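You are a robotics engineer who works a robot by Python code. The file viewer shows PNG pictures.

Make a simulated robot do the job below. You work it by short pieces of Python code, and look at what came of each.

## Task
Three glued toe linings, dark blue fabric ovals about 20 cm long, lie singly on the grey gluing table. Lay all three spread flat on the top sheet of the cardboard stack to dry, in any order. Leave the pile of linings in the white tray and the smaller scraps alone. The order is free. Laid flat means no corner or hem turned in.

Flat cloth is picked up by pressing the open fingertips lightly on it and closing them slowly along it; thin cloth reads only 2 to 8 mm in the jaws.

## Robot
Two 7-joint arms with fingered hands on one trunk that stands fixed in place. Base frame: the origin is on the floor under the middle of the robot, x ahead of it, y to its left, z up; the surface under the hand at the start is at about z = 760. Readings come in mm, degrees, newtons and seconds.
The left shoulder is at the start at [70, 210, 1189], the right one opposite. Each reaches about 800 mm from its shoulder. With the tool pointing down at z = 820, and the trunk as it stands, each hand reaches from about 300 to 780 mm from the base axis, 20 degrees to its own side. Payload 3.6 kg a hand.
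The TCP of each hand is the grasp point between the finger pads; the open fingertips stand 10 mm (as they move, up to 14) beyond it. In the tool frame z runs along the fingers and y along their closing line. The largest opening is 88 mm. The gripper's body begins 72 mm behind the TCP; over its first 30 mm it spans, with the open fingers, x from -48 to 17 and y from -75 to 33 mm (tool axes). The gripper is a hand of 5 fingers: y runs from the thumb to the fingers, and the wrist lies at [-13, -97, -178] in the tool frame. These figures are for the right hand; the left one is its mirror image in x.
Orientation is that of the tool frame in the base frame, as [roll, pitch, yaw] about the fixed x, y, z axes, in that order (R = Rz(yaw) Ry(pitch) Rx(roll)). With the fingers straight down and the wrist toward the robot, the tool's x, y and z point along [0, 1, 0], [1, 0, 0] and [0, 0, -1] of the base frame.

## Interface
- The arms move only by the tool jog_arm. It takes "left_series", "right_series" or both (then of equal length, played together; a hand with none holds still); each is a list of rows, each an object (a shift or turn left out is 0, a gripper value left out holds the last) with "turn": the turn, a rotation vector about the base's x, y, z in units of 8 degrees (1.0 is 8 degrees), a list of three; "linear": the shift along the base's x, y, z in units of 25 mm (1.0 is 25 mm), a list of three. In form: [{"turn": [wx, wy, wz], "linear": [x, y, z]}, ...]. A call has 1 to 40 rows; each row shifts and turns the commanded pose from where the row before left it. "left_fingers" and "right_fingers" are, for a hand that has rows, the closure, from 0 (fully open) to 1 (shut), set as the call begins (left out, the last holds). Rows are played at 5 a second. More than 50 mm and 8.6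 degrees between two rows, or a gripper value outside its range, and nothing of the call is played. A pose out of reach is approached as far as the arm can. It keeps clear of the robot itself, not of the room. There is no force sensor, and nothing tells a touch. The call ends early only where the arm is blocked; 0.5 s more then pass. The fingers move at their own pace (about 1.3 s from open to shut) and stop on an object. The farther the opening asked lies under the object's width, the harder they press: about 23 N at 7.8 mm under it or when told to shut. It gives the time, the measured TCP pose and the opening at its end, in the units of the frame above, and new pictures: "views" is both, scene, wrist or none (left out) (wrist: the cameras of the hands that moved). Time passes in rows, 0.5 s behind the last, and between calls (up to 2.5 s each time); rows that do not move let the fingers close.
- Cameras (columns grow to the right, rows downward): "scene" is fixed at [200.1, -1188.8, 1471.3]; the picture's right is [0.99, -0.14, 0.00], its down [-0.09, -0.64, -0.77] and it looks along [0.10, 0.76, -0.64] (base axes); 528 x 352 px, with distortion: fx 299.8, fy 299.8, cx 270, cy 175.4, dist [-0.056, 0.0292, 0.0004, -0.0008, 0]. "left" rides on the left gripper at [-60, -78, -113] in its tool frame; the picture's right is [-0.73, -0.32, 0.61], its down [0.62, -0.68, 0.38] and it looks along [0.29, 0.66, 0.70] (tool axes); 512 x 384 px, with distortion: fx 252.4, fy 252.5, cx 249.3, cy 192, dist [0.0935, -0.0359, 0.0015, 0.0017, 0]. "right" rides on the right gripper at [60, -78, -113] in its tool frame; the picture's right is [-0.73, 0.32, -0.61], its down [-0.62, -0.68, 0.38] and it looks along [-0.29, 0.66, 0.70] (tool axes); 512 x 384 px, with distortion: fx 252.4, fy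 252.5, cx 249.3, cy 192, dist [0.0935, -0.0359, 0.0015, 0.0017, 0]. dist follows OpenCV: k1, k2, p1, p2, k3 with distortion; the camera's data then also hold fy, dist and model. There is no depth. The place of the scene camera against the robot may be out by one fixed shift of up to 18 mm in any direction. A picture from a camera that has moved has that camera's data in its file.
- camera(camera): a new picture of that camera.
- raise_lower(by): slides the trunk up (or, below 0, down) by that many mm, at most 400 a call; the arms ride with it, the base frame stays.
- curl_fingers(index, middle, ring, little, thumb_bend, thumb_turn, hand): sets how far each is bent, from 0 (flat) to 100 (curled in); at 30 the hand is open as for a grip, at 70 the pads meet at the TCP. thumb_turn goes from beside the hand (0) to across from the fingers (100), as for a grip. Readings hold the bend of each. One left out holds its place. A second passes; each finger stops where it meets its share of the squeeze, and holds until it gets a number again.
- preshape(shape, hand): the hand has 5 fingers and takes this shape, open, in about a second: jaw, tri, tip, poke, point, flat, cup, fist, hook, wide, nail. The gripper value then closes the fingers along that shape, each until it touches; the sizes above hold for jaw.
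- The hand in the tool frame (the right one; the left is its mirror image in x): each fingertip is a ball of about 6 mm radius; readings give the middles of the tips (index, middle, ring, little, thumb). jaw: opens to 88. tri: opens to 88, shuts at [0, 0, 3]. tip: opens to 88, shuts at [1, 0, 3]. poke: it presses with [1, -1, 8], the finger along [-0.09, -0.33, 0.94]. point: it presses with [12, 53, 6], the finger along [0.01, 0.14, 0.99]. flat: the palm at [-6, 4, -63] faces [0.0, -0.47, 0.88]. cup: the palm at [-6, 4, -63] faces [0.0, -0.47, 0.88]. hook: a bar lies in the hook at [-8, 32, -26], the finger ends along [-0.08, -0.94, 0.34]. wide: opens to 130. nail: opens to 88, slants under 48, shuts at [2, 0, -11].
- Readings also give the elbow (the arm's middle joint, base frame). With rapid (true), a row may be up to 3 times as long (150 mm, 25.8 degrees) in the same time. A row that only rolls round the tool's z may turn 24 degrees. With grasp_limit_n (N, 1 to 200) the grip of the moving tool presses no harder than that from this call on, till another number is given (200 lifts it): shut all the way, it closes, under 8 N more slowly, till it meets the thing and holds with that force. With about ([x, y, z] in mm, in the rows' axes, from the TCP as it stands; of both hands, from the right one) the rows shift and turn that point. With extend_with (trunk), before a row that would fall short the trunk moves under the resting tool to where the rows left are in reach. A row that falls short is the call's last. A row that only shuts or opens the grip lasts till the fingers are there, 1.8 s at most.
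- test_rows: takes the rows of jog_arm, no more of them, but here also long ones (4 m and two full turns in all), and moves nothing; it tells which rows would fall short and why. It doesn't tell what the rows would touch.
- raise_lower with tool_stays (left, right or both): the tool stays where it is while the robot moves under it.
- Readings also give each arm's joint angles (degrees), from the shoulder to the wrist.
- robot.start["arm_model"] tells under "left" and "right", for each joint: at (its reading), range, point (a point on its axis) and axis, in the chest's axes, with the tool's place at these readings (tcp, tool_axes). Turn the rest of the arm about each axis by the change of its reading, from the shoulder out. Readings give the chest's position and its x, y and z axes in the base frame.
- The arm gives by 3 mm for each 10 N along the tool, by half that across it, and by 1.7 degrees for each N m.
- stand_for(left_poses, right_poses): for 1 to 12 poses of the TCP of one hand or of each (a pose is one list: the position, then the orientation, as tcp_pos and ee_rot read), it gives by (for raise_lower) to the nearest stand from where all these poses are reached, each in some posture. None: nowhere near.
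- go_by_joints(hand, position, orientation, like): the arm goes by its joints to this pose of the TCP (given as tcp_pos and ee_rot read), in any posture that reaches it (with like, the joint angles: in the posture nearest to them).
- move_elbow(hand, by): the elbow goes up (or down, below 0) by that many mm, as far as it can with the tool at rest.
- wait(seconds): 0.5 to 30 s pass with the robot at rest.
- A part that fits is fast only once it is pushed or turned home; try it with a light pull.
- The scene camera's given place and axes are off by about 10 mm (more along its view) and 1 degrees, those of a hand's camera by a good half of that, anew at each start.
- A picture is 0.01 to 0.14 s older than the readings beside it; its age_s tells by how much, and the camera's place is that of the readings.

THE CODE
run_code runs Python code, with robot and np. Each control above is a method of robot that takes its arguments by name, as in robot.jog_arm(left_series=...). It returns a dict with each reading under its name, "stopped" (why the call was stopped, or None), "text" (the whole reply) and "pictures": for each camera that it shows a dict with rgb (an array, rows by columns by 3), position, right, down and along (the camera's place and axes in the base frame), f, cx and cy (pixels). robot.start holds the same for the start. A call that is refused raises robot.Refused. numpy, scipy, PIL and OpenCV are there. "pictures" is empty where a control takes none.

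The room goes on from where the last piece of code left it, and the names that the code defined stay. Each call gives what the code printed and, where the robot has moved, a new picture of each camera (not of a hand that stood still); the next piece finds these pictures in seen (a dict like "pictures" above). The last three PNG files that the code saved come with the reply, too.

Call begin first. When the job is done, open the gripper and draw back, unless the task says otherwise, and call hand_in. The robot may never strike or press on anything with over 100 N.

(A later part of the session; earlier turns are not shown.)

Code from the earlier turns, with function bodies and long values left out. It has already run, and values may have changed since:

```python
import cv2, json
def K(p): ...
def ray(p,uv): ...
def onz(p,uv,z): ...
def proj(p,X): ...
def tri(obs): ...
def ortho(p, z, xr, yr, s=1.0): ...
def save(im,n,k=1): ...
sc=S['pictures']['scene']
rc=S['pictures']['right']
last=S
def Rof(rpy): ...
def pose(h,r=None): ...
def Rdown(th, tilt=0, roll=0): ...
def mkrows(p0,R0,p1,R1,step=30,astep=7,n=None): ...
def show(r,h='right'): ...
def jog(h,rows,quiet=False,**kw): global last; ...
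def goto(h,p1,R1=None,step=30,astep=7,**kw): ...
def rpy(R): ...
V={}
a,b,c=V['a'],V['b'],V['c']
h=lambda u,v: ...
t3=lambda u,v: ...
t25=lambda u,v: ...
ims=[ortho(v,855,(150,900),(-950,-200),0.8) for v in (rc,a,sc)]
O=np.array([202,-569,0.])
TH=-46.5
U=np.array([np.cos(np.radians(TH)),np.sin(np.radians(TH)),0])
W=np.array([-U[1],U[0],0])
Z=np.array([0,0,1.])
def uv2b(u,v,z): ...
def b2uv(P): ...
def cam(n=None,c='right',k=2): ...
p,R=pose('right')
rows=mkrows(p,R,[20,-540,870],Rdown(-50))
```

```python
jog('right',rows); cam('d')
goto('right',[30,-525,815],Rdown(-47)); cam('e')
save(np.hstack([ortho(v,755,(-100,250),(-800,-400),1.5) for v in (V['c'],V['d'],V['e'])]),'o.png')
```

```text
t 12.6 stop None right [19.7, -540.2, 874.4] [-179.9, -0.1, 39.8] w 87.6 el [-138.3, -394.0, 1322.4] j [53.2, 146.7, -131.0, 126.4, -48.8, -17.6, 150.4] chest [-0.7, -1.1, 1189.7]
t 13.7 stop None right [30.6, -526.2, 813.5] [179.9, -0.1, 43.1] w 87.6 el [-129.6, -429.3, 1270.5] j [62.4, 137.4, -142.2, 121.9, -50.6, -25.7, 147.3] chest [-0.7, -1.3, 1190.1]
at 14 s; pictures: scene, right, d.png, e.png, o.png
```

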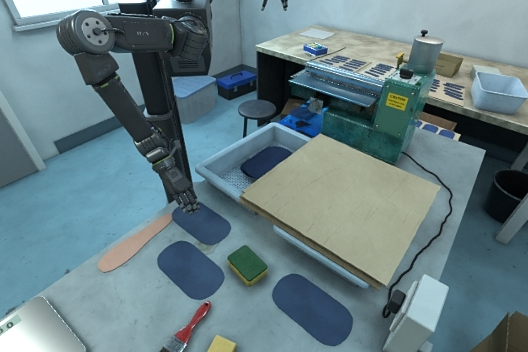

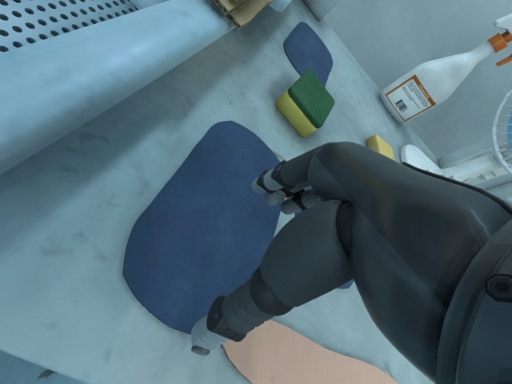

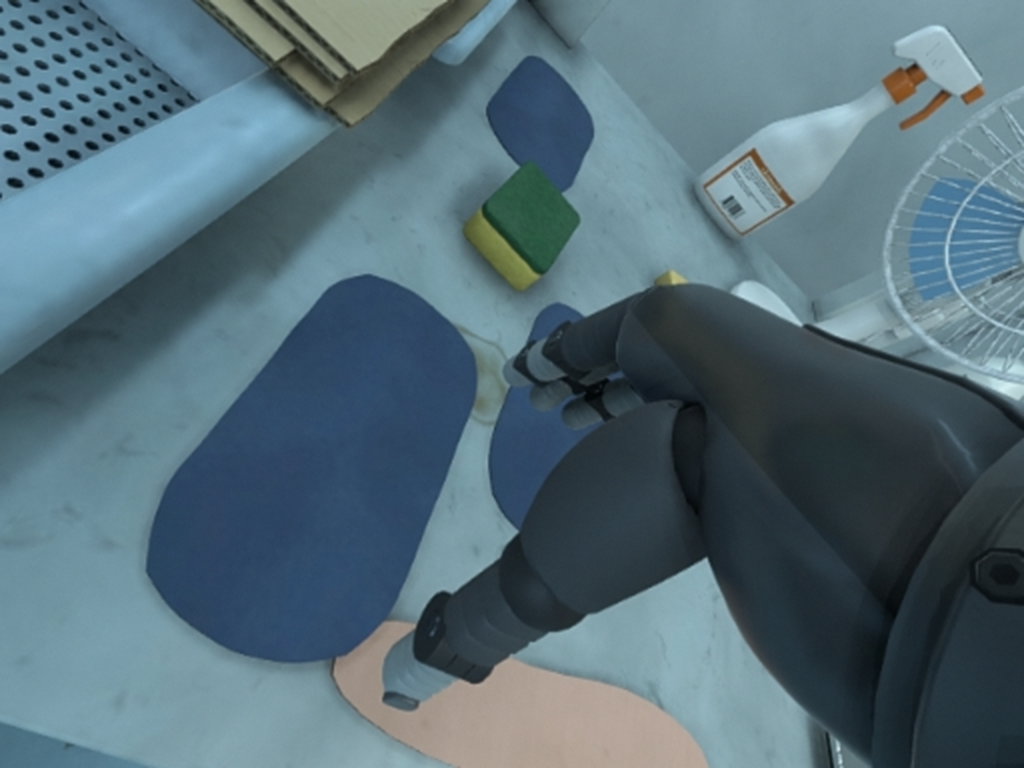

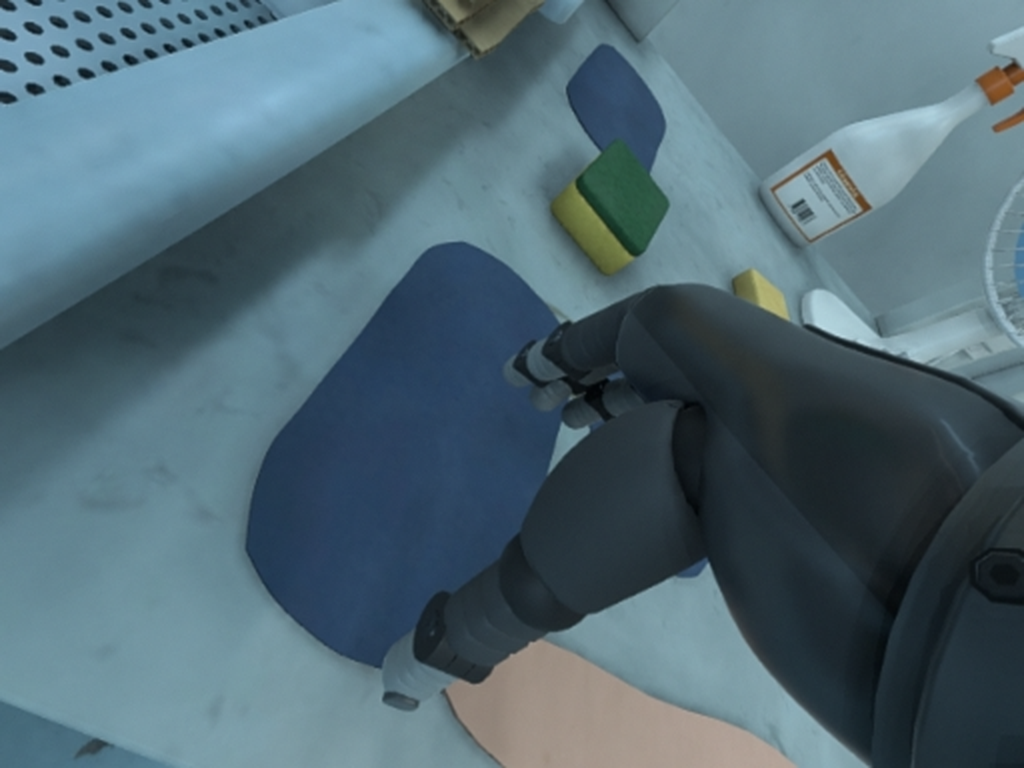

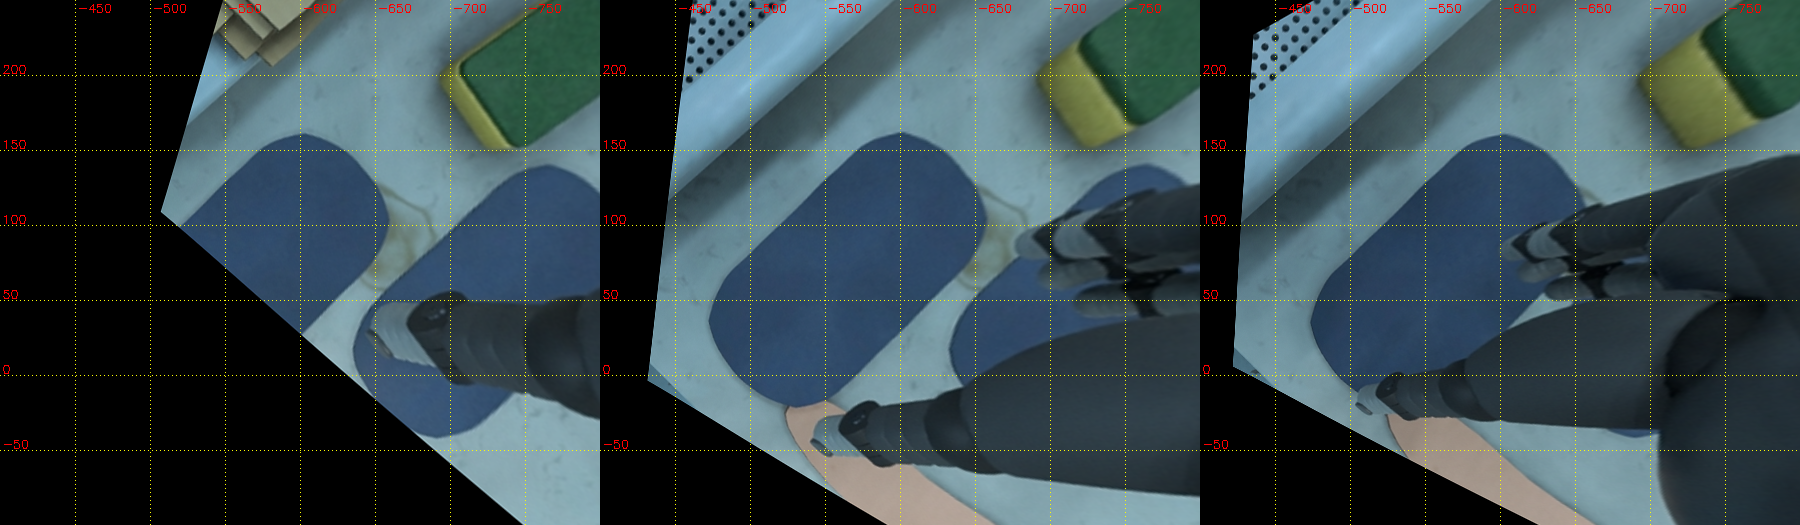

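```python
def bluemask(im):
    f=cv2.GaussianBlur(im,(3,3),0).astype(float);r,g,bb=f[...,0],f[...,1],f[...,2]
    return ((bb>1.28*g)&(bb>1.55*r)&(bb>45)&(bb<175)).astype('u1')
def outlines(p,z,minA=500):
    m=cv2.morphologyEx(bluemask(p['rgb']),cv2.MORPH_OPEN,np.ones((3,3),'u1'))
    out=[]
    for cn in cv2.findContours(m,cv2.RETR_EXTERNAL,cv2.CHAIN_APPROX_NONE)[0]:
        if cv2.contourArea(cn)<minA: continue
        P=onz(p,cn[:,0,:],z); q=P[:,:2].astype('f4')
        M=cv2.moments(q); 
        if M['m00']<3000 or M['m00']>60000: continue
        cx,cy=M['m10']/M['m00'],M['m01']/M['m00'];an=0.5*np.arctan2(2*M['mu11'],M['mu20']-M['mu02'])
        e=np.array([np.cos(an),np.sin(an)]);n=np.array([-e[1],e[0]]);d=q-[cx,cy]
        uvp=b2uv(P)
        print('c(%.0f,%.0f) ang %.1f len %.0f wid %.0f area %.0f | u %.0f..%.0f v %.0f..%.0f'%(cx,cy,np.degrees(an),np.ptp(d@e),np.ptp(d@n),M['m00'],uvp[:,0].min(),uvp[:,0].max(),uvp[:,1].min(),uvp[:,1].max()))
        out.append(P)
    return out
for k in 'bcde': print(k); outlines(V[k],755)
print('sc'); outlines(sc,755)
def tips(r=None,h='right'):
    r=r or last;p,R=pose(h,r);return p+R.apply(np.array(r[h+'_fingertips']))
e=V['e'];im=cv2.resize(e['rgb'],None,fx=4,fy=4,interpolation=cv2.INTER_CUBIC)
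T=tips()
for X,uv in zip(T,proj(e,T)):
    rad=6*252/((X-e['position'])@e['along'])
    cv2.circle(im,tuple(int(x*4+1.5) for x in uv),int(rad*4),(255,0,0),1)
save(im[550:1500,650:1400],'o.png')
print(last['text'])
```

```text
b
c(110,-778) ang 62.4 len 104 wid 44 area 3214 | u 54..114 v -266..-169
c(342,-860) ang -39.3 len 200 wid 117 area 16240 | u 218..418 v -155..-49
c
c(100,-596) ang -69.7 len 132 wid 125 area 10565 | u -107..8 v -148..-40
c(86,-750) ang -74.4 len 168 wid 89 area 8927 | u -44..111 v -267..-168
c(345,-867) ang -47.4 len 200 wid 105 area 18565 | u 215..415 v -155..-49
d
c(36,-675) ang -60.4 len 100 wid 64 area 3823 | u -89..11 v -234..-166
c(70,-564) ang -45.4 len 201 wid 107 area 19237 | u -195..6 v -147..-39
c(348,-867) ang -49.5 len 198 wid 106 area 17222 | u 214..412 v -152..-48
e
c(72,-560) ang -44.6 len 202 wid 108 area 16441 | u -195..7 v -148..-41
c(351,-869) ang -56.2 len 194 wid 113 area 15586 | u 215..409 v -154..-50
sc
c(348,-853) ang -49.2 len 205 wid 107 area 19366 | u 204..409 v -145..-35
c(45,-701) ang -48.1 len 206 wid 106 area 19233 | u -116..90 v -259..-151
c(68,-532) ang -46.4 len 205 wid 106 area 18712 | u -221..-17 v -124..-19
c(309,-244) ang 41.0 len 226 wid 107 area 20733 | u -220..-110 v 189..415
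c(534,55) ang 78.4 len 359 wid 227 area 40930 | u -329..-101 v 560..858
c(237,602) ang 49.1 len 329 wid 236 area 50614 | u -941..-715 v 674..992
t: 13.7
left_tcp_pos: [397.4, 250.7, 1186.9]
left_ee_rot: [179.9, 0.2, 90.0]
left_width: 87.7
left_shape: jaw
left_bend: [30.0, 30.0, 30.0, 30.0, 30.0, 97.0]
left_fingertips: [[-5.8, 49.6, 3.4], [9.6, 49.7, 2.2], [22.4, 49.9, 0.6], [36.4, 48.5, -16.1], [-0.2, -50.2, 1.7]]
left_joint angles: [155.0, 71.8, -120.8, 132.7, 93.5, -81.2, 58.4]
left_elbow: [135.1, 496.4, 1292.3]
right_tcp_pos: [30.6, -526.2, 813.5]
right_ee_rot: [179.9, -0.1, 43.1]
right_width: 87.6
right_shape: jaw
right_bend: [30.0, 30.0, 30.0, 30.0, 30.0, 97.0]
right_fingertips: [[5.0, 49.5, 1.6], [-8.8, 49.5, 3.1], [-23.2, 50.3, 0.1], [-36.0, 47.9, -16.2], [0.1, -49.7, 1.3]]
right_joint angles: [62.4, 137.4, -142.2, 121.9, -50.6, -25.7, 147.3]
right_elbow: [-129.6, -429.3, 1270.5]
right joints allow a turn about the tool's z of: [110.0, -10.0]
trunk travel left (down, up): [-725.0, 215.0]
chest position: [-0.7, -1.3, 1190.1]
chest axes: [[1.0, 0.0, -0.0001], [0.0, 1.0, 0.0004], [0.0001, -0.0004, 1.0]]
at 14 s; pictures: o.png
```

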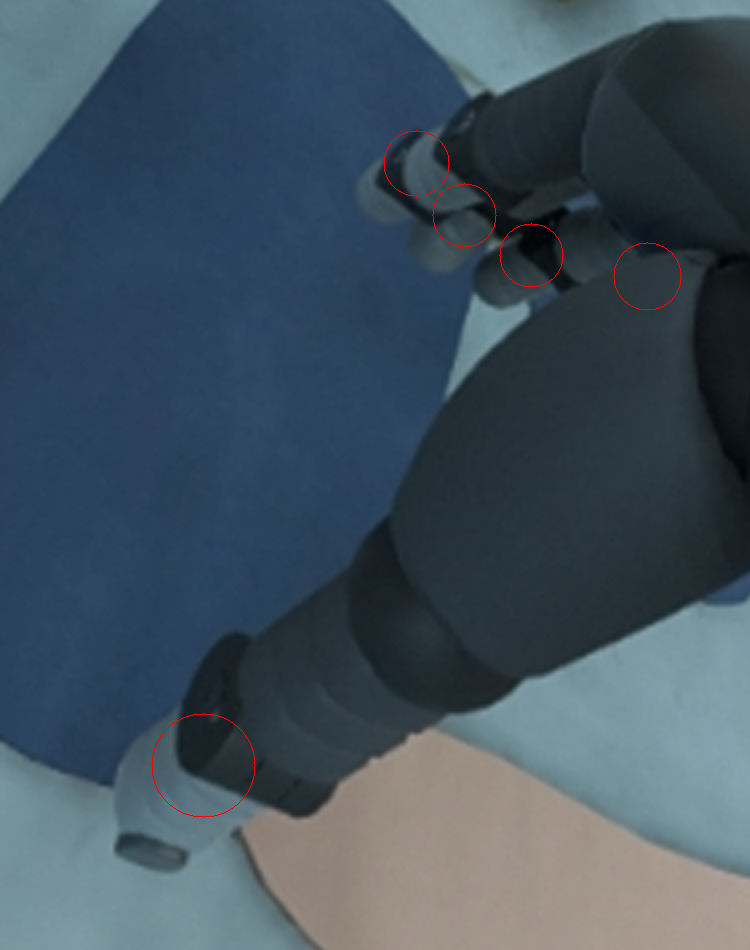

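```python
zero=[{'linear':[0,0,0]}]
for f in (0.2,0.4,0.6,0.8,1.0,0.4):
    r=jog('right',zero*3,f=f,quiet=True)
    print(f,r['right_width'],r['right_fingertips'],r['right_bend'],r['right_tcp_pos'])
    if f==1.0: cam('shut')
```

```text
0.2 72.5 [[5.5, 40.9, 4.8], [-8.2, 40.6, 1.9], [-22.8, 41.7, 0.0], [-35.5, 41.6, -11.7], [-0.4, -42.1, 2.5]] [38.0, 38.0, 38.0, 39.0, 36.0, 98.0] [30.4, -526.1, 813.5]
0.4 53.5 [[5.2, 32.2, 2.8], [-8.4, 32.5, 2.6], [-22.9, 33.2, 0.3], [-36.0, 33.5, -9.7], [0.5, -33.0, 3.5]] [46.0, 46.0, 46.0, 46.0, 45.0, 100.0] [30.4, -526.1, 813.5]
0.6 33.8 [[5.5, 24.5, 3.3], [-9.5, 23.0, 3.5], [-22.3, 24.4, 0.2], [-35.1, 25.7, -9.4], [-0.4, -24.0, 2.8]] [54.0, 54.0, 54.0, 54.0, 56.0, 100.0] [30.4, -526.1, 813.5]
0.8 18.1 [[5.3, 14.8, 3.1], [-9.2, 15.0, 2.9], [-23.3, 14.9, 0.7], [-36.0, 16.5, -10.1], [0.1, -16.4, 2.6]] [62.0, 62.0, 62.0, 62.0, 62.0, 100.0] [30.4, -526.1, 813.5]
1.0 0.1 [[5.1, 5.8, 3.9], [-7.6, 2.4, 3.1], [-22.9, 2.0, 0.1], [-35.5, 4.1, -9.9], [-0.5, 3.1, 1.9]] [69.0, 71.0, 71.0, 71.0, 70.0, 100.0] [30.4, -526.1, 813.5]
0.4 52.7 [[4.8, 32.8, 2.7], [-7.9, 32.9, 3.7], [-23.2, 32.8, -0.3], [-35.5, 34.8, -9.9], [-0.8, -33.4, 2.9]] [46.0, 46.0, 46.0, 46.0, 46.0, 100.0] [30.4, -526.1, 813.5]
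at 23 s; pictures: scene, right, shut.png
```

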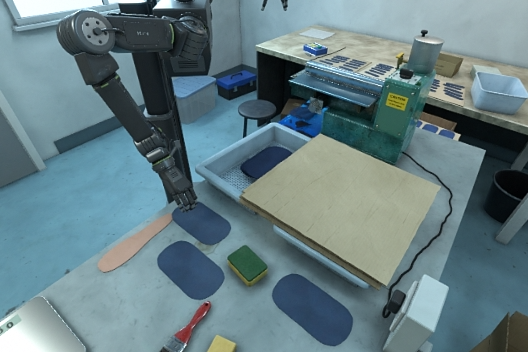

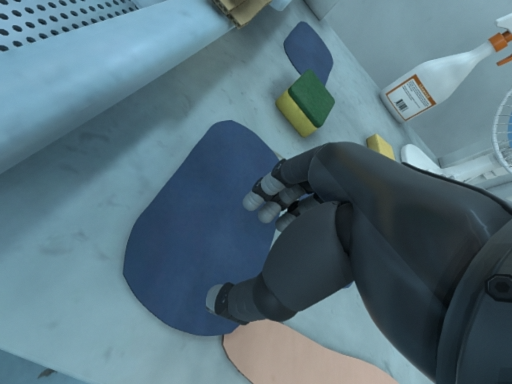

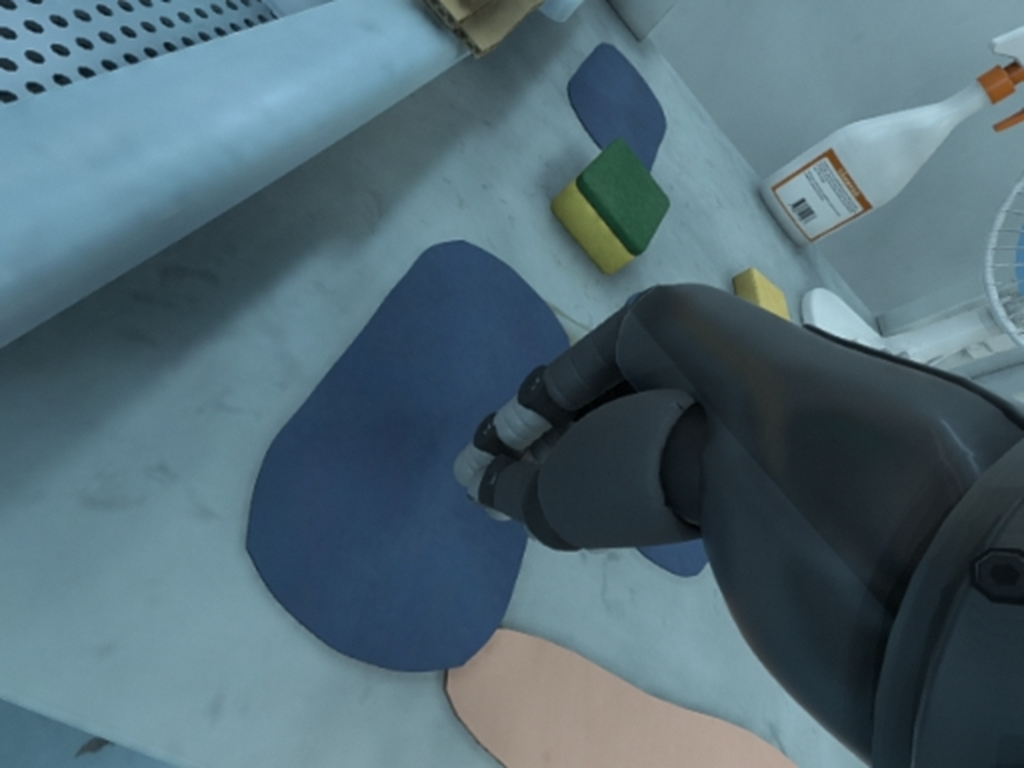

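```python
def rel(d,n=1,h='right',**kw):
    return jog(h,[{'linear':list(np.array(d,float)/25/n)}]*n,**kw)
goto('right',uv2b(-146,-89,785),Rdown(-46),step=10)
z0=last['right_tcp_pos'][2]
for i in range(1,8):
    r=rel([0,0,-2],quiet=True)
    print(z0-2*i,r['right_tcp_pos'],r['right_ee_rot'],r['right_width'],[t[2] for t in r['right_fingertips']],r['stopped'])
    if r['right_tcp_pos'][2]-(z0-2*i)>2: break
cam('f')
```

```text
t 24.5 stop None right [38.2, -522.3, 785.1] [180.0, 0.3, 44.3] w 52.7 el [-142.9, -428.8, 1231.1] j [72.3, 137.9, -147.0, 118.6, -44.5, -24.0, 135.7] chest [0.4, -0.1, 1190.4]
783.1 [38.0, -521.4, 783.0] [180.0, 0.3, 44.3] 52.7 [2.7, 3.7, -0.3, -9.9, 2.9] None
781.1 [36.9, -521.1, 780.7] [180.0, 0.3, 44.3] 52.7 [2.7, 3.7, -0.3, -9.9, 2.9] None
779.1 [37.4, -521.5, 778.6] [180.0, 0.3, 44.3] 52.7 [2.7, 3.7, -0.3, -9.9, 2.9] None
777.1 [38.8, -522.5, 776.6] [179.9, 0.4, 44.3] 52.7 [2.7, 3.7, -0.3, -9.9, 2.9] None
775.1 [36.7, -523.1, 774.9] [-180.0, 0.5, 44.3] 52.7 [2.7, 3.7, -0.3, -9.9, 2.9] None
773.1 [37.9, -523.4, 773.4] [-180.0, 0.5, 44.3] 52.7 [2.7, 3.7, -0.3, -9.9, 2.9] None
771.1 [36.5, -523.8, 772.3] [-180.0, 0.5, 44.3] 52.7 [2.7, 3.7, -0.3, -9.9, 2.9] None
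at 29 s; pictures: scene, right, f.png
```

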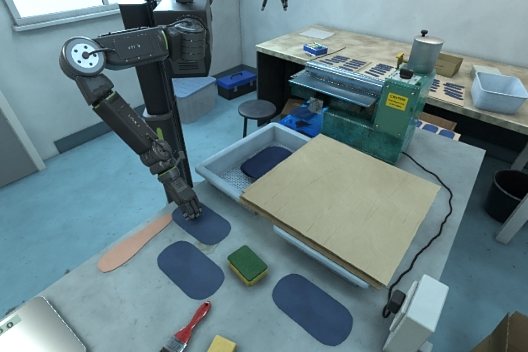

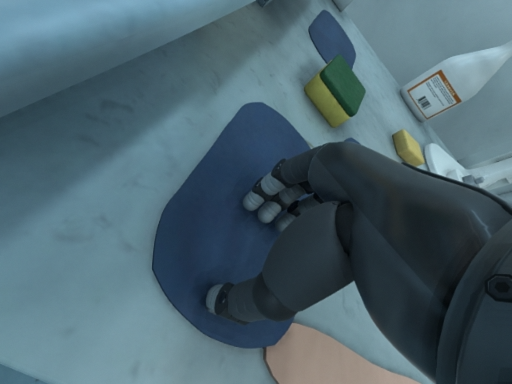

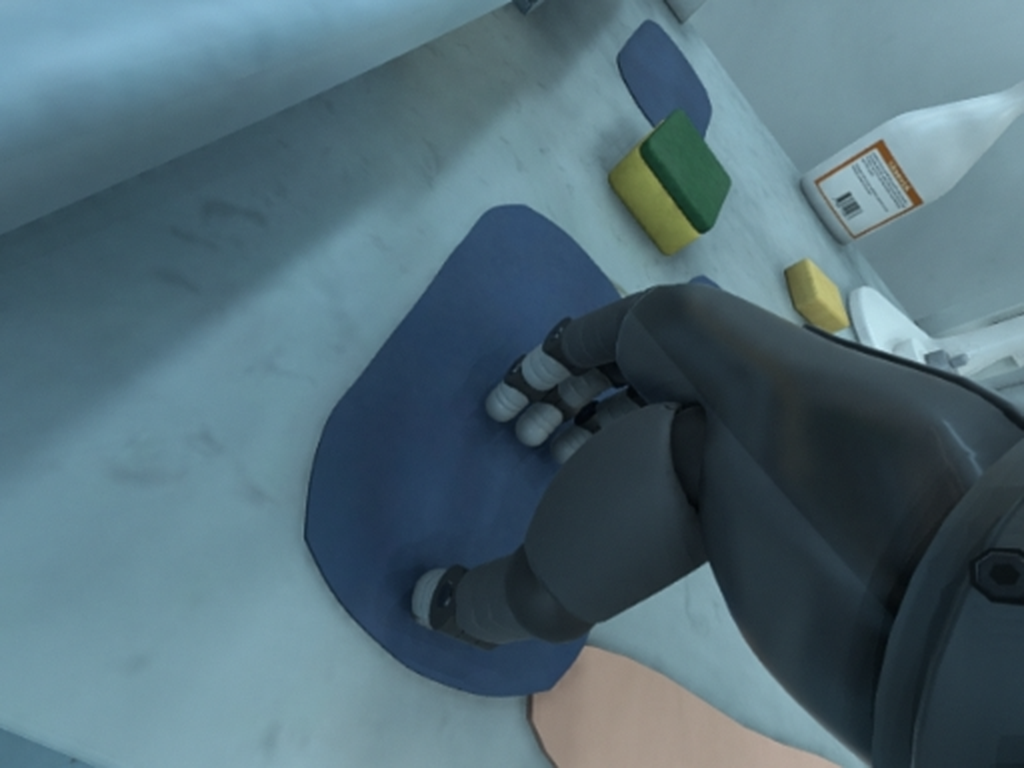

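```python
r=rel([0,0,-1.5])
for f in (0.5,0.6,0.7,0.8,0.9,1.0):
    r=jog('right',zero*2,f=f,quiet=True)
    print(f,r['right_width'],r['right_fingertips'],r['right_tcp_pos'],r['right_ee_rot'])
    if f==0.7: cam('g1')
cam('g2')
```

```text
t 29.5 stop None right [35.6, -522.1, 770.8] [179.9, 0.6, 44.3] w 52.7 el [-178.3, -393.6, 1199.0] j [80.8, 145.6, -146.2, 117.3, -29.4, -17.9, 113.1] chest [0.0, 1.1, 1185.2]
0.5 19.4 [[5.5, 12.6, 3.2], [-8.8, 17.6, 3.3], [-23.0, 11.6, 0.1], [-36.7, 15.2, -10.0], [0.3, -10.4, 1.3]] [35.7, -522.2, 770.6] [179.9, 0.5, 44.3]
0.6 27.1 [[5.3, 16.7, 1.8], [-9.3, 20.2, 2.3], [-23.9, 19.7, 0.7], [-35.9, 21.4, -9.7], [0.9, -9.6, 0.2]] [36.6, -522.6, 768.9] [179.9, 0.5, 44.3]
0.7 27.0 [[5.0, 18.5, 3.4], [-9.0, 19.5, 3.1], [-23.9, 19.7, 0.7], [-35.9, 21.4, -9.7], [0.1, -20.7, 1.6]] [37.0, -522.4, 770.5] [179.9, 0.5, 44.3]
0.8 13.3 [[5.4, 9.7, 2.3], [-9.5, 11.0, 1.6], [-23.1, 8.8, 0.1], [-34.7, 10.9, -9.7], [1.0, -4.5, -1.3]] [36.2, -522.8, 770.5] [-180.0, 0.5, 44.3]
0.9 8.4 [[5.3, 6.5, 2.3], [-9.1, 9.0, 1.6], [-23.3, 5.3, -0.3], [-36.2, 6.3, -9.8], [1.1, -6.1, 0.7]] [36.2, -522.9, 771.0] [-180.0, 0.5, 44.3]
1.0 2.7 [[8.0, 5.9, 2.1], [-8.7, 8.2, 3.8], [-24.2, 1.9, 0.9], [-36.5, 3.4, -10.1], [2.1, -5.0, 1.4]] [36.8, -522.7, 769.8] [-180.0, 0.5, 44.3]
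at 37 s; pictures: scene, right, g1.png, g2.png
```

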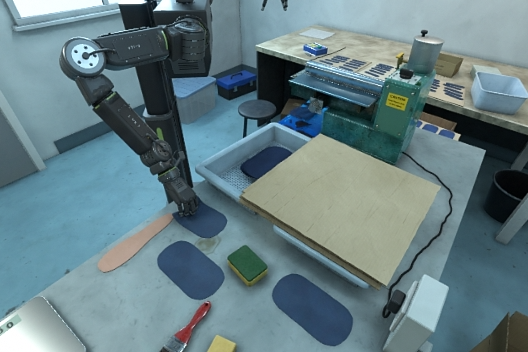

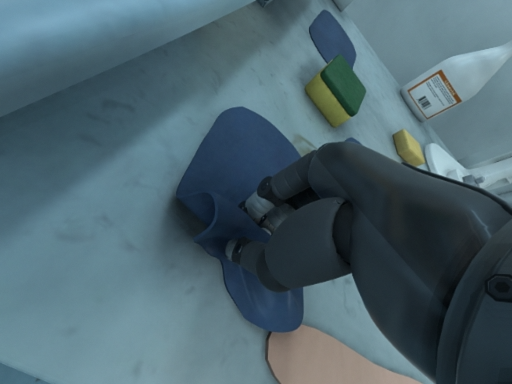

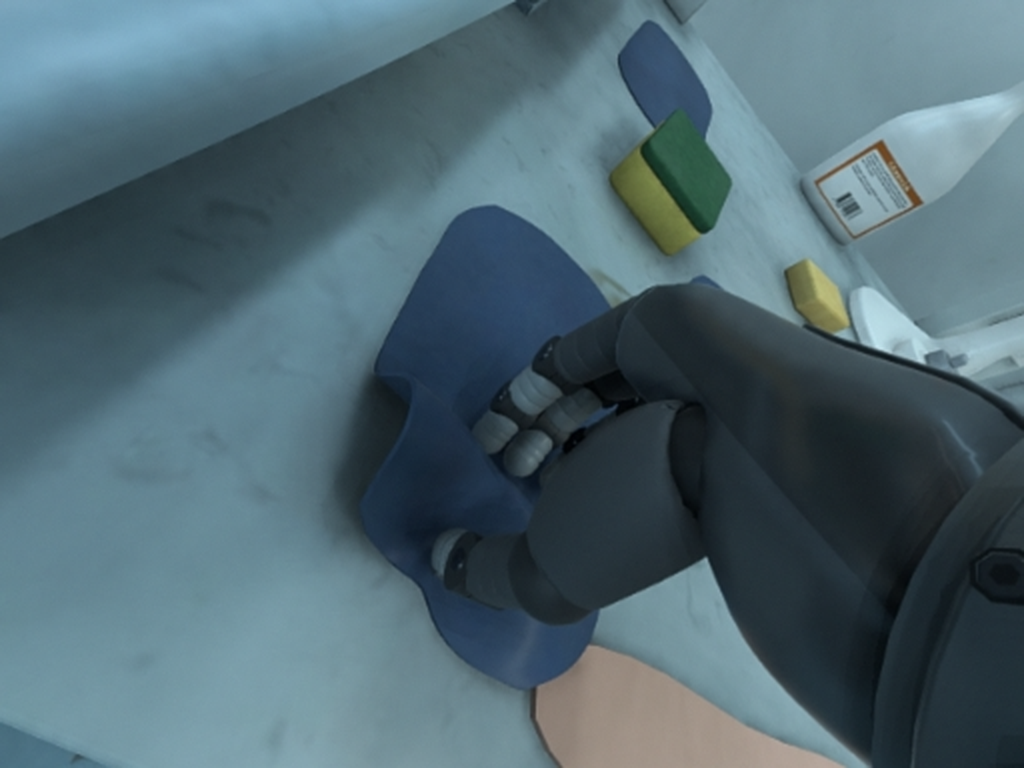

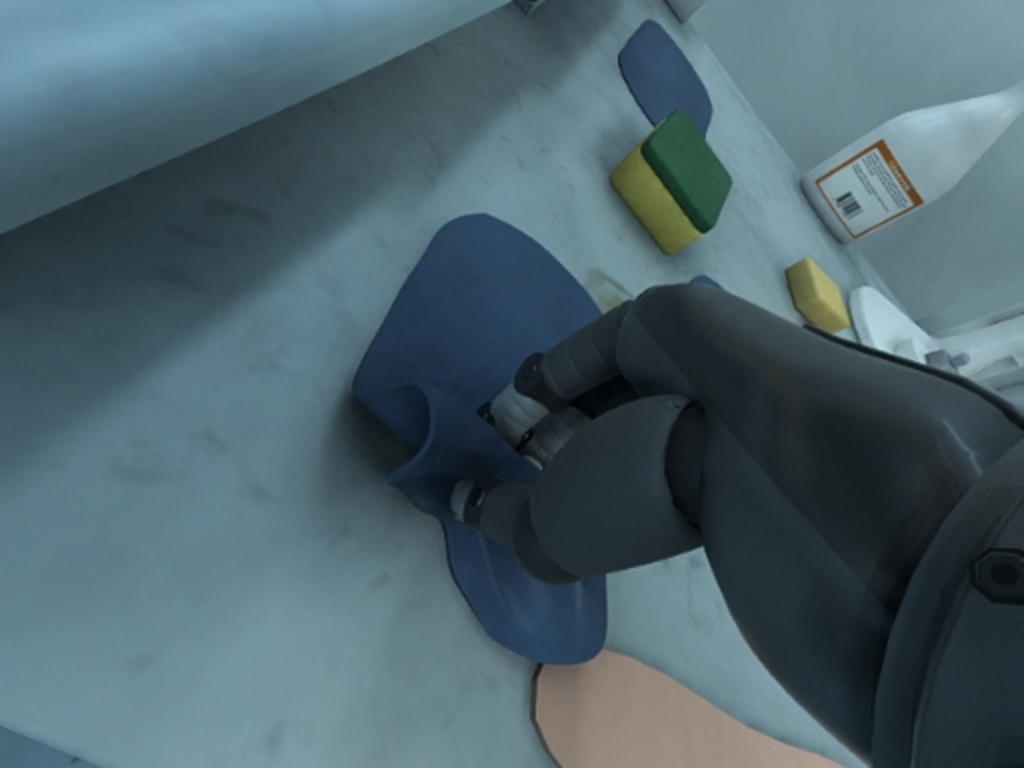

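```python
rel([0,0,40],5); cam('h1')
p,R=pose('right')
rows=mkrows(p,R,[70,-575,900],Rdown(-50),step=12)
print(robot.test_rows(right_series=rows)['text'])
jog('right',rows)
def scrop(n='sc',box=(120,90,460,352),k=4):
    p=robot.camera(camera='scene')['pictures']['scene'];V[n]=p
    save(p['rgb'][box[1]:box[3],box[0]:box[2]],n+'.png',k);return p
scrop()
```

```text
t 38.4 stop None right [37.6, -522.4, 809.8] [-180.0, 0.6, 44.3] w 1.6 el [-163.2, -406.7, 1250.0] j [70.0, 143.8, -140.8, 122.5, -35.4, -19.4, 125.2] chest [1.2, -0.4, 1188.0]
every row is in reach
right fingertips at the last pose, as now bent (base frame): [[79.0, -575.0, 896.0], [66.0, -585.0, 897.0], [52.0, -590.0, 899.0], [43.0, -600.0, 909.0], [69.0, -573.0, 899.0]]
t 40.9 stop None right [70.3, -575.6, 899.7] [179.9, -0.5, 39.9] w 1.6 el [-114.3, -410.3, 1331.4] j [49.1, 144.2, -117.5, 125.3, -22.8, -12.9, 133.9] chest [-0.2, -0.9, 1186.3]
at 41 s; pictures: scene, right, h1.png, sc.png
```

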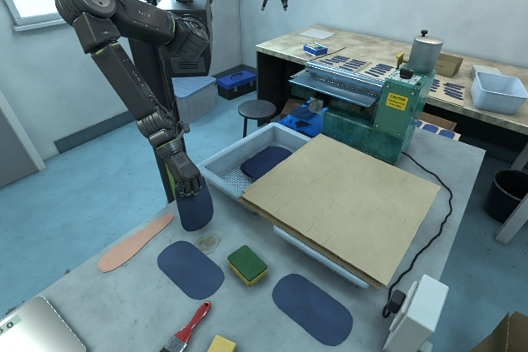

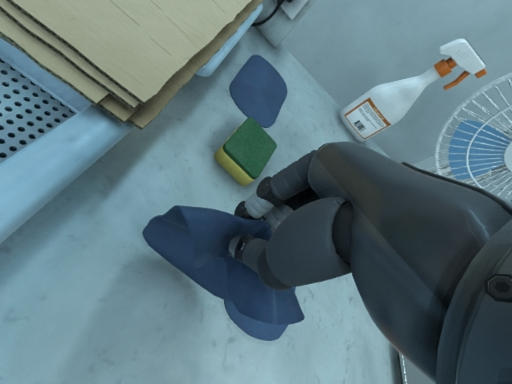

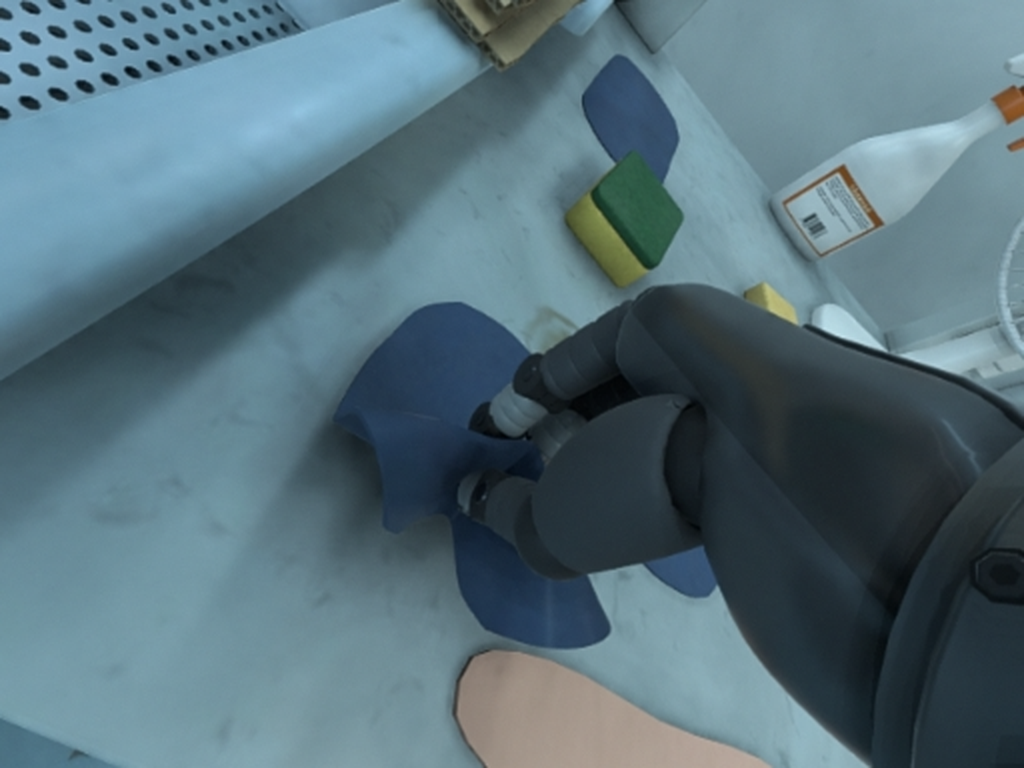

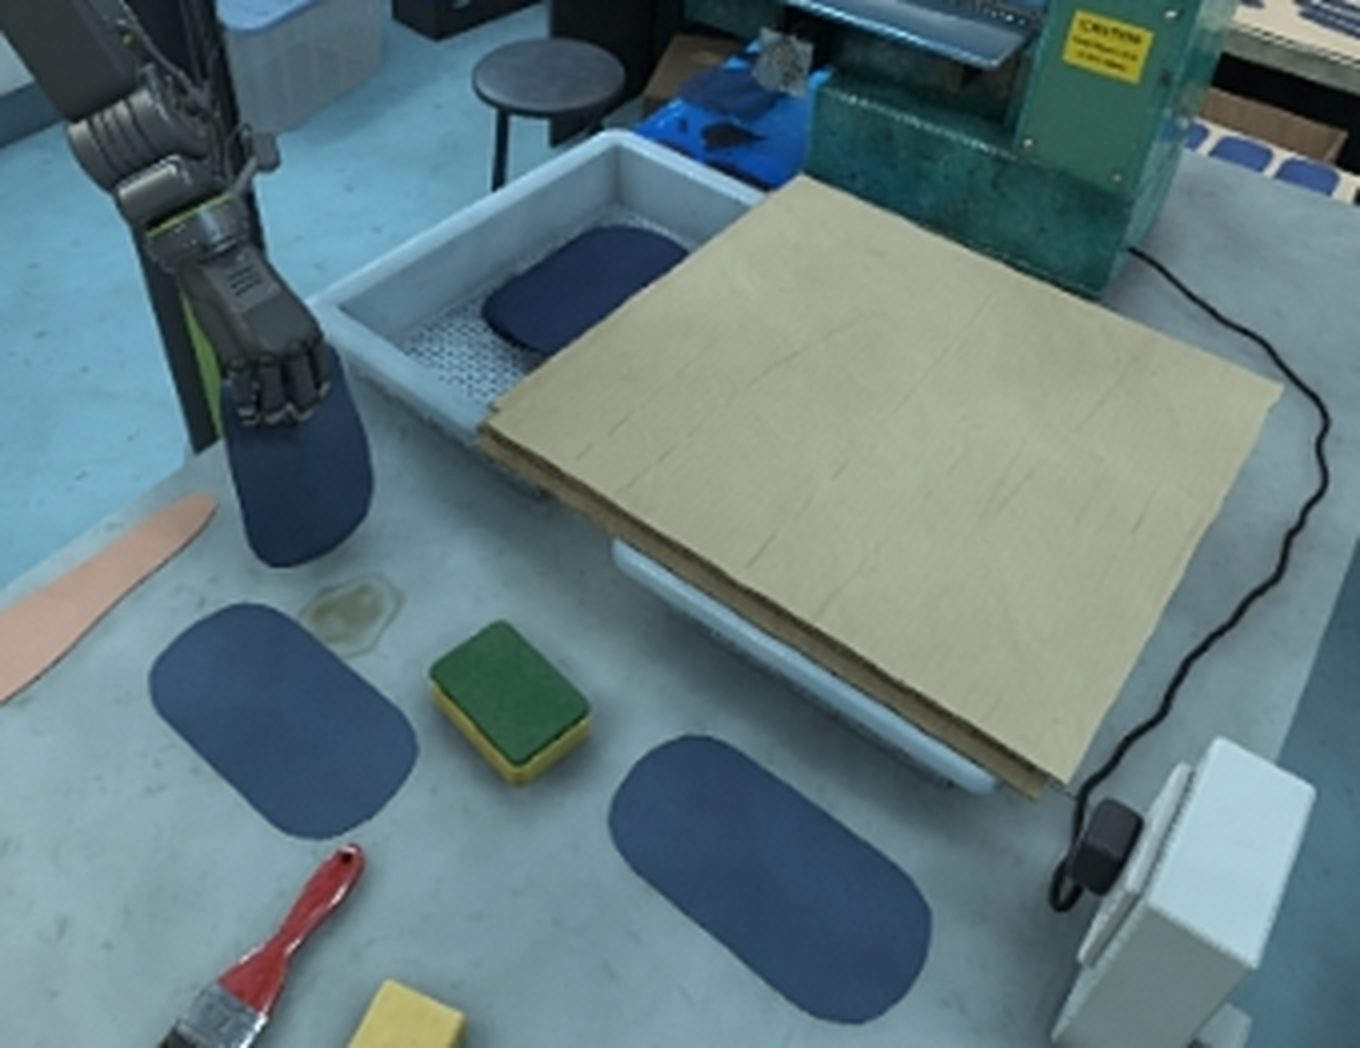

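```python
def path(pts,step=20,astep=5,h='right'):
    p,R=pose(h);rows=[]
    for q,Rq in pts:
        Rq=Rq if Rq is not None else R
        rows+=mkrows(p,R,q,Rq,step,astep);p,R=np.array(q,float),Rq
    return rows
def test(rows,h='right'):
    t=robot.test_rows(**{h+'_series':rows})['text'].split('\n')[0];print(len(rows),t);return t.startswith('every')
Rc=Rdown(TH)
rows=path([([140,-660,1000],Rdown(-50)),([300,-640,1015],Rc),(uv2b(270,345,1010),Rc)],step=22)
if test(rows):
    jog('right',rows); scrop()
```

```text
32 right hand would fall short: row 21, 22, 23, 24, 25, 26, 27, 28, 29, 30, 31, 32 (row 21: joint 2, 7 at its end (1 is at the shoulder); short by 19.0 mm and 0.0 degrees; another posture of the arm reaches the last pose; with extend_with the robot looks for a place from which the rows are in reach)
at 41 s; pictures: scene
```

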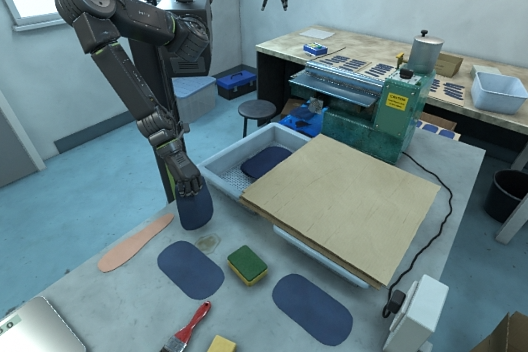

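```python
for pts in ([([120,-620,960],Rdown(-60)),([250,-650,1000],Rdown(-45)),(uv2b(270,345,1010),Rc)],
            [([120,-660,960],Rdown(-70)),([220,-680,1005],Rdown(-60)),(uv2b(270,345,1010),Rc)],
            [([100,-620,990],Rdown(-50,15)),([250,-620,1015],Rdown(-46,15)),(uv2b(270,345,1010),Rdown(TH,15))],
            [([140,-660,1000],Rdown(-50))]):
    test(path(pts,step=22))
print(Rdown(-46,15).apply([0,0,1])*100)
```

```text
31 right hand would fall short: row 21 (row 21: joint 2 at its end (1 is at the shoulder); short by 22.0 mm and 0.0 degrees; another posture of the arm reaches the last pose; with extend_with the robot looks for a place from which the rows are in reach)
33 every row is in reach
31 right hand would fall short: row 19, 20, 21, 22, 23, 24, 25, 26, 27, 28, 29, 30, 31 (row 19: joint 2, 7 at its end (1 is at the shoulder); short by 22.0 mm and 0.0 degrees; another posture of the arm reaches the last pose; with extend_with the robot looks for a place from which the rows are in reach)
7 every row is in reach
[-18.   18.6 -96.6]
at 41 s; pictures: scene
```

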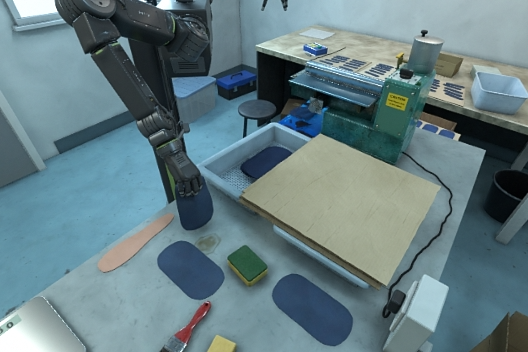

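```python
rows=path([([120,-660,960],Rdown(-70)),([220,-680,1005],Rdown(-60))],step=18)
jog('right',rows)
rows=path([(uv2b(270,345,1010),Rc)],step=22)
if test(rows):
    jog('right',rows); scrop(box=(200,20,480,300))
```

```text
t 45.4 stop None right [219.5, -679.4, 1005.3] [-179.7, -0.1, 29.7] w 1.5 el [71.6, -428.2, 1401.6] j [1.9, 140.2, -73.5, 107.4, 13.0, -0.6, 146.3] chest [0.7, 0.0, 1183.9]
21 every row is in reach
t 50.3 stop None right [638.5, -527.4, 1008.4] [179.9, 0.3, 43.6] w 1.4 el [288.0, -402.4, 1285.0] j [-59.0, 140.1, 16.7, 57.7, 107.8, -40.2, 57.9] chest [3.5, 0.3, 1183.3]
at 50 s; pictures: scene, right, sc.png
```

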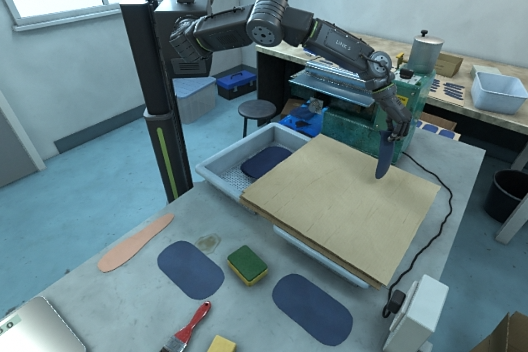

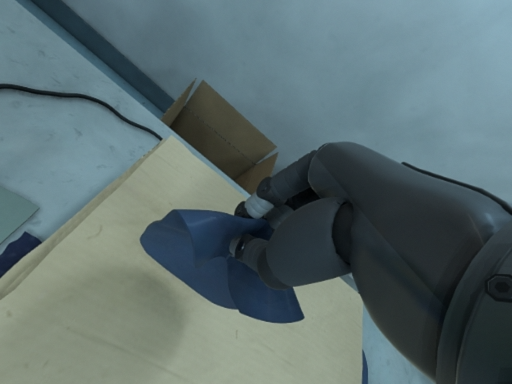

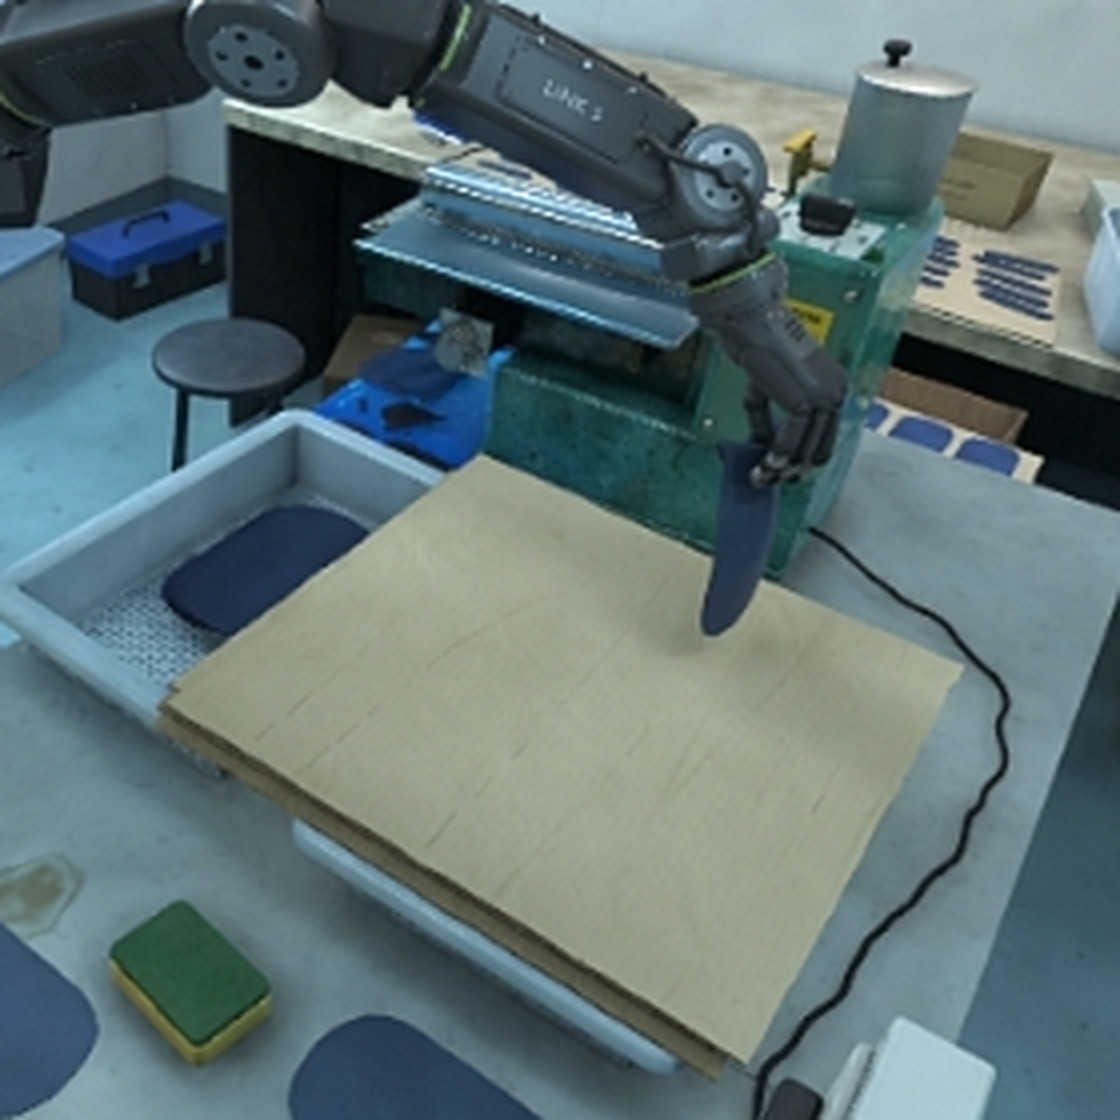

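```python
goto('right',uv2b(280,345,990),Rc,step=10)
rows=path([(uv2b(255,345,972),Rc),(uv2b(225,345,955),Rc)],step=8)
if test(rows):
    jog('right',rows); scrop(box=(300,60,460,240),k=6)
```

```text
t 51.8 stop None right [644.5, -537.5, 989.6] [179.9, 0.3, 43.7] w 1.4 el [296.1, -400.2, 1262.1] j [-64.1, 140.1, 19.2, 52.5, 109.5, -39.3, 55.1] chest [3.7, 0.2, 1183.3]
10 every row is in reach
t 54.3 stop None right [604.6, -493.2, 955.8] [-179.9, -0.1, 43.6] w 1.4 el [277.0, -414.7, 1287.0] j [-56.6, 137.6, 14.4, 74.7, 88.8, -36.3, 80.7] chest [3.0, 0.5, 1184.9]
at 54 s; pictures: scene, right, sc.png
```

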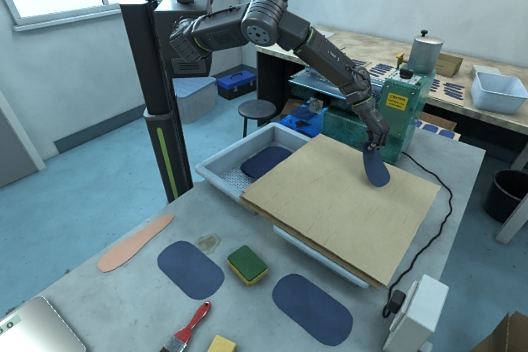

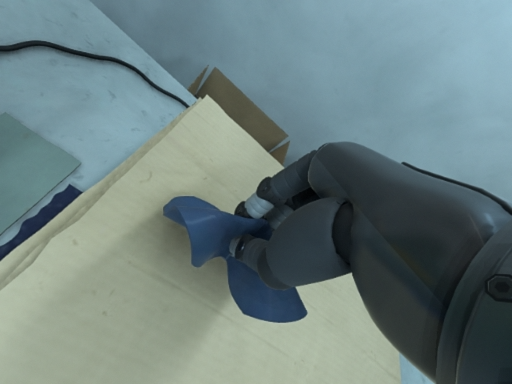

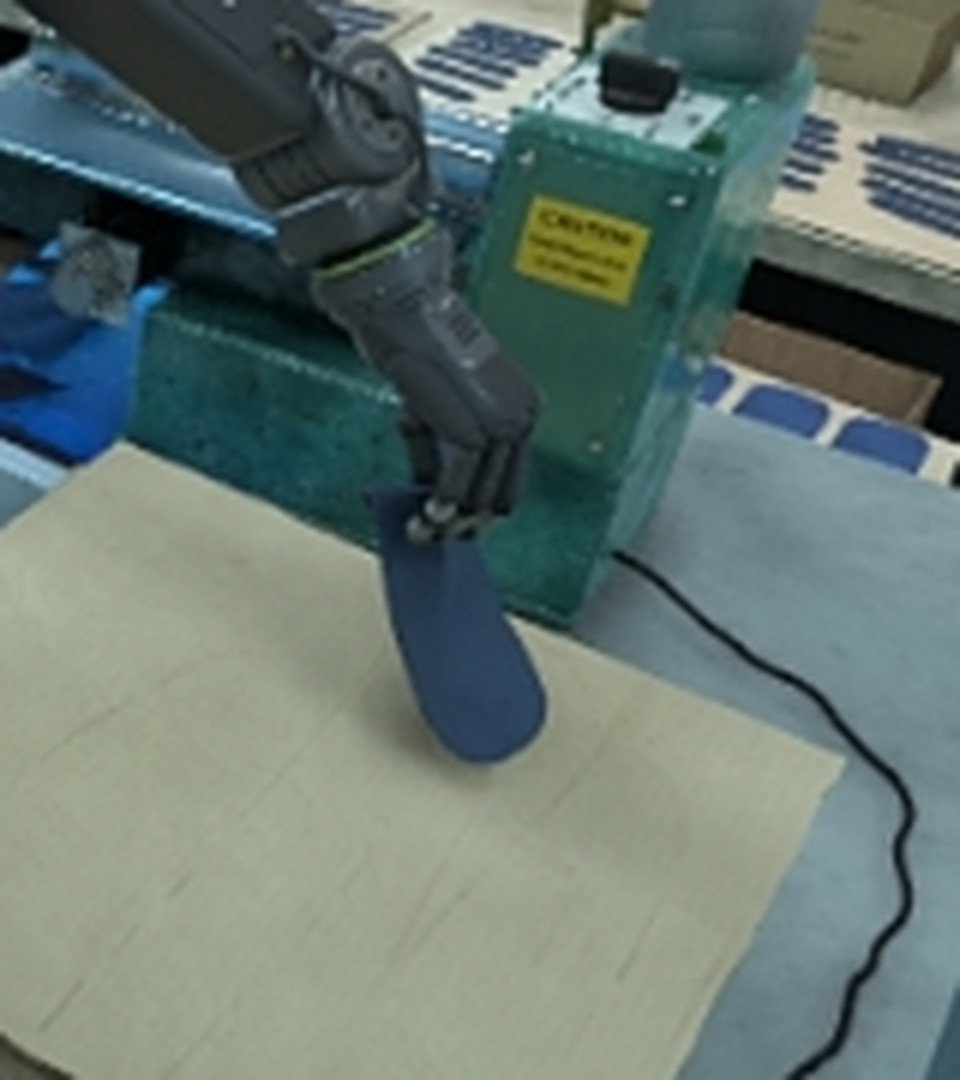

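```python
rows=path([(uv2b(180,345,920),Rc),(uv2b(145,345,888),Rc),(uv2b(128,345,876),Rc)],step=8)
if test(rows):
    jog('right',rows); scrop(box=(280,80,440,240),k=6); cam('i')
```

```text
16 every row is in reach
t 58.2 stop None right [541.8, -425.2, 876.1] [-179.9, -0.1, 43.6] w 1.4 el [275.6, -419.4, 1273.1] j [-59.3, 135.4, 14.8, 96.6, 57.6, -41.7, 117.1] chest [2.5, -0.5, 1182.9]
at 58 s; pictures: scene, right, sc.png, i.png
```

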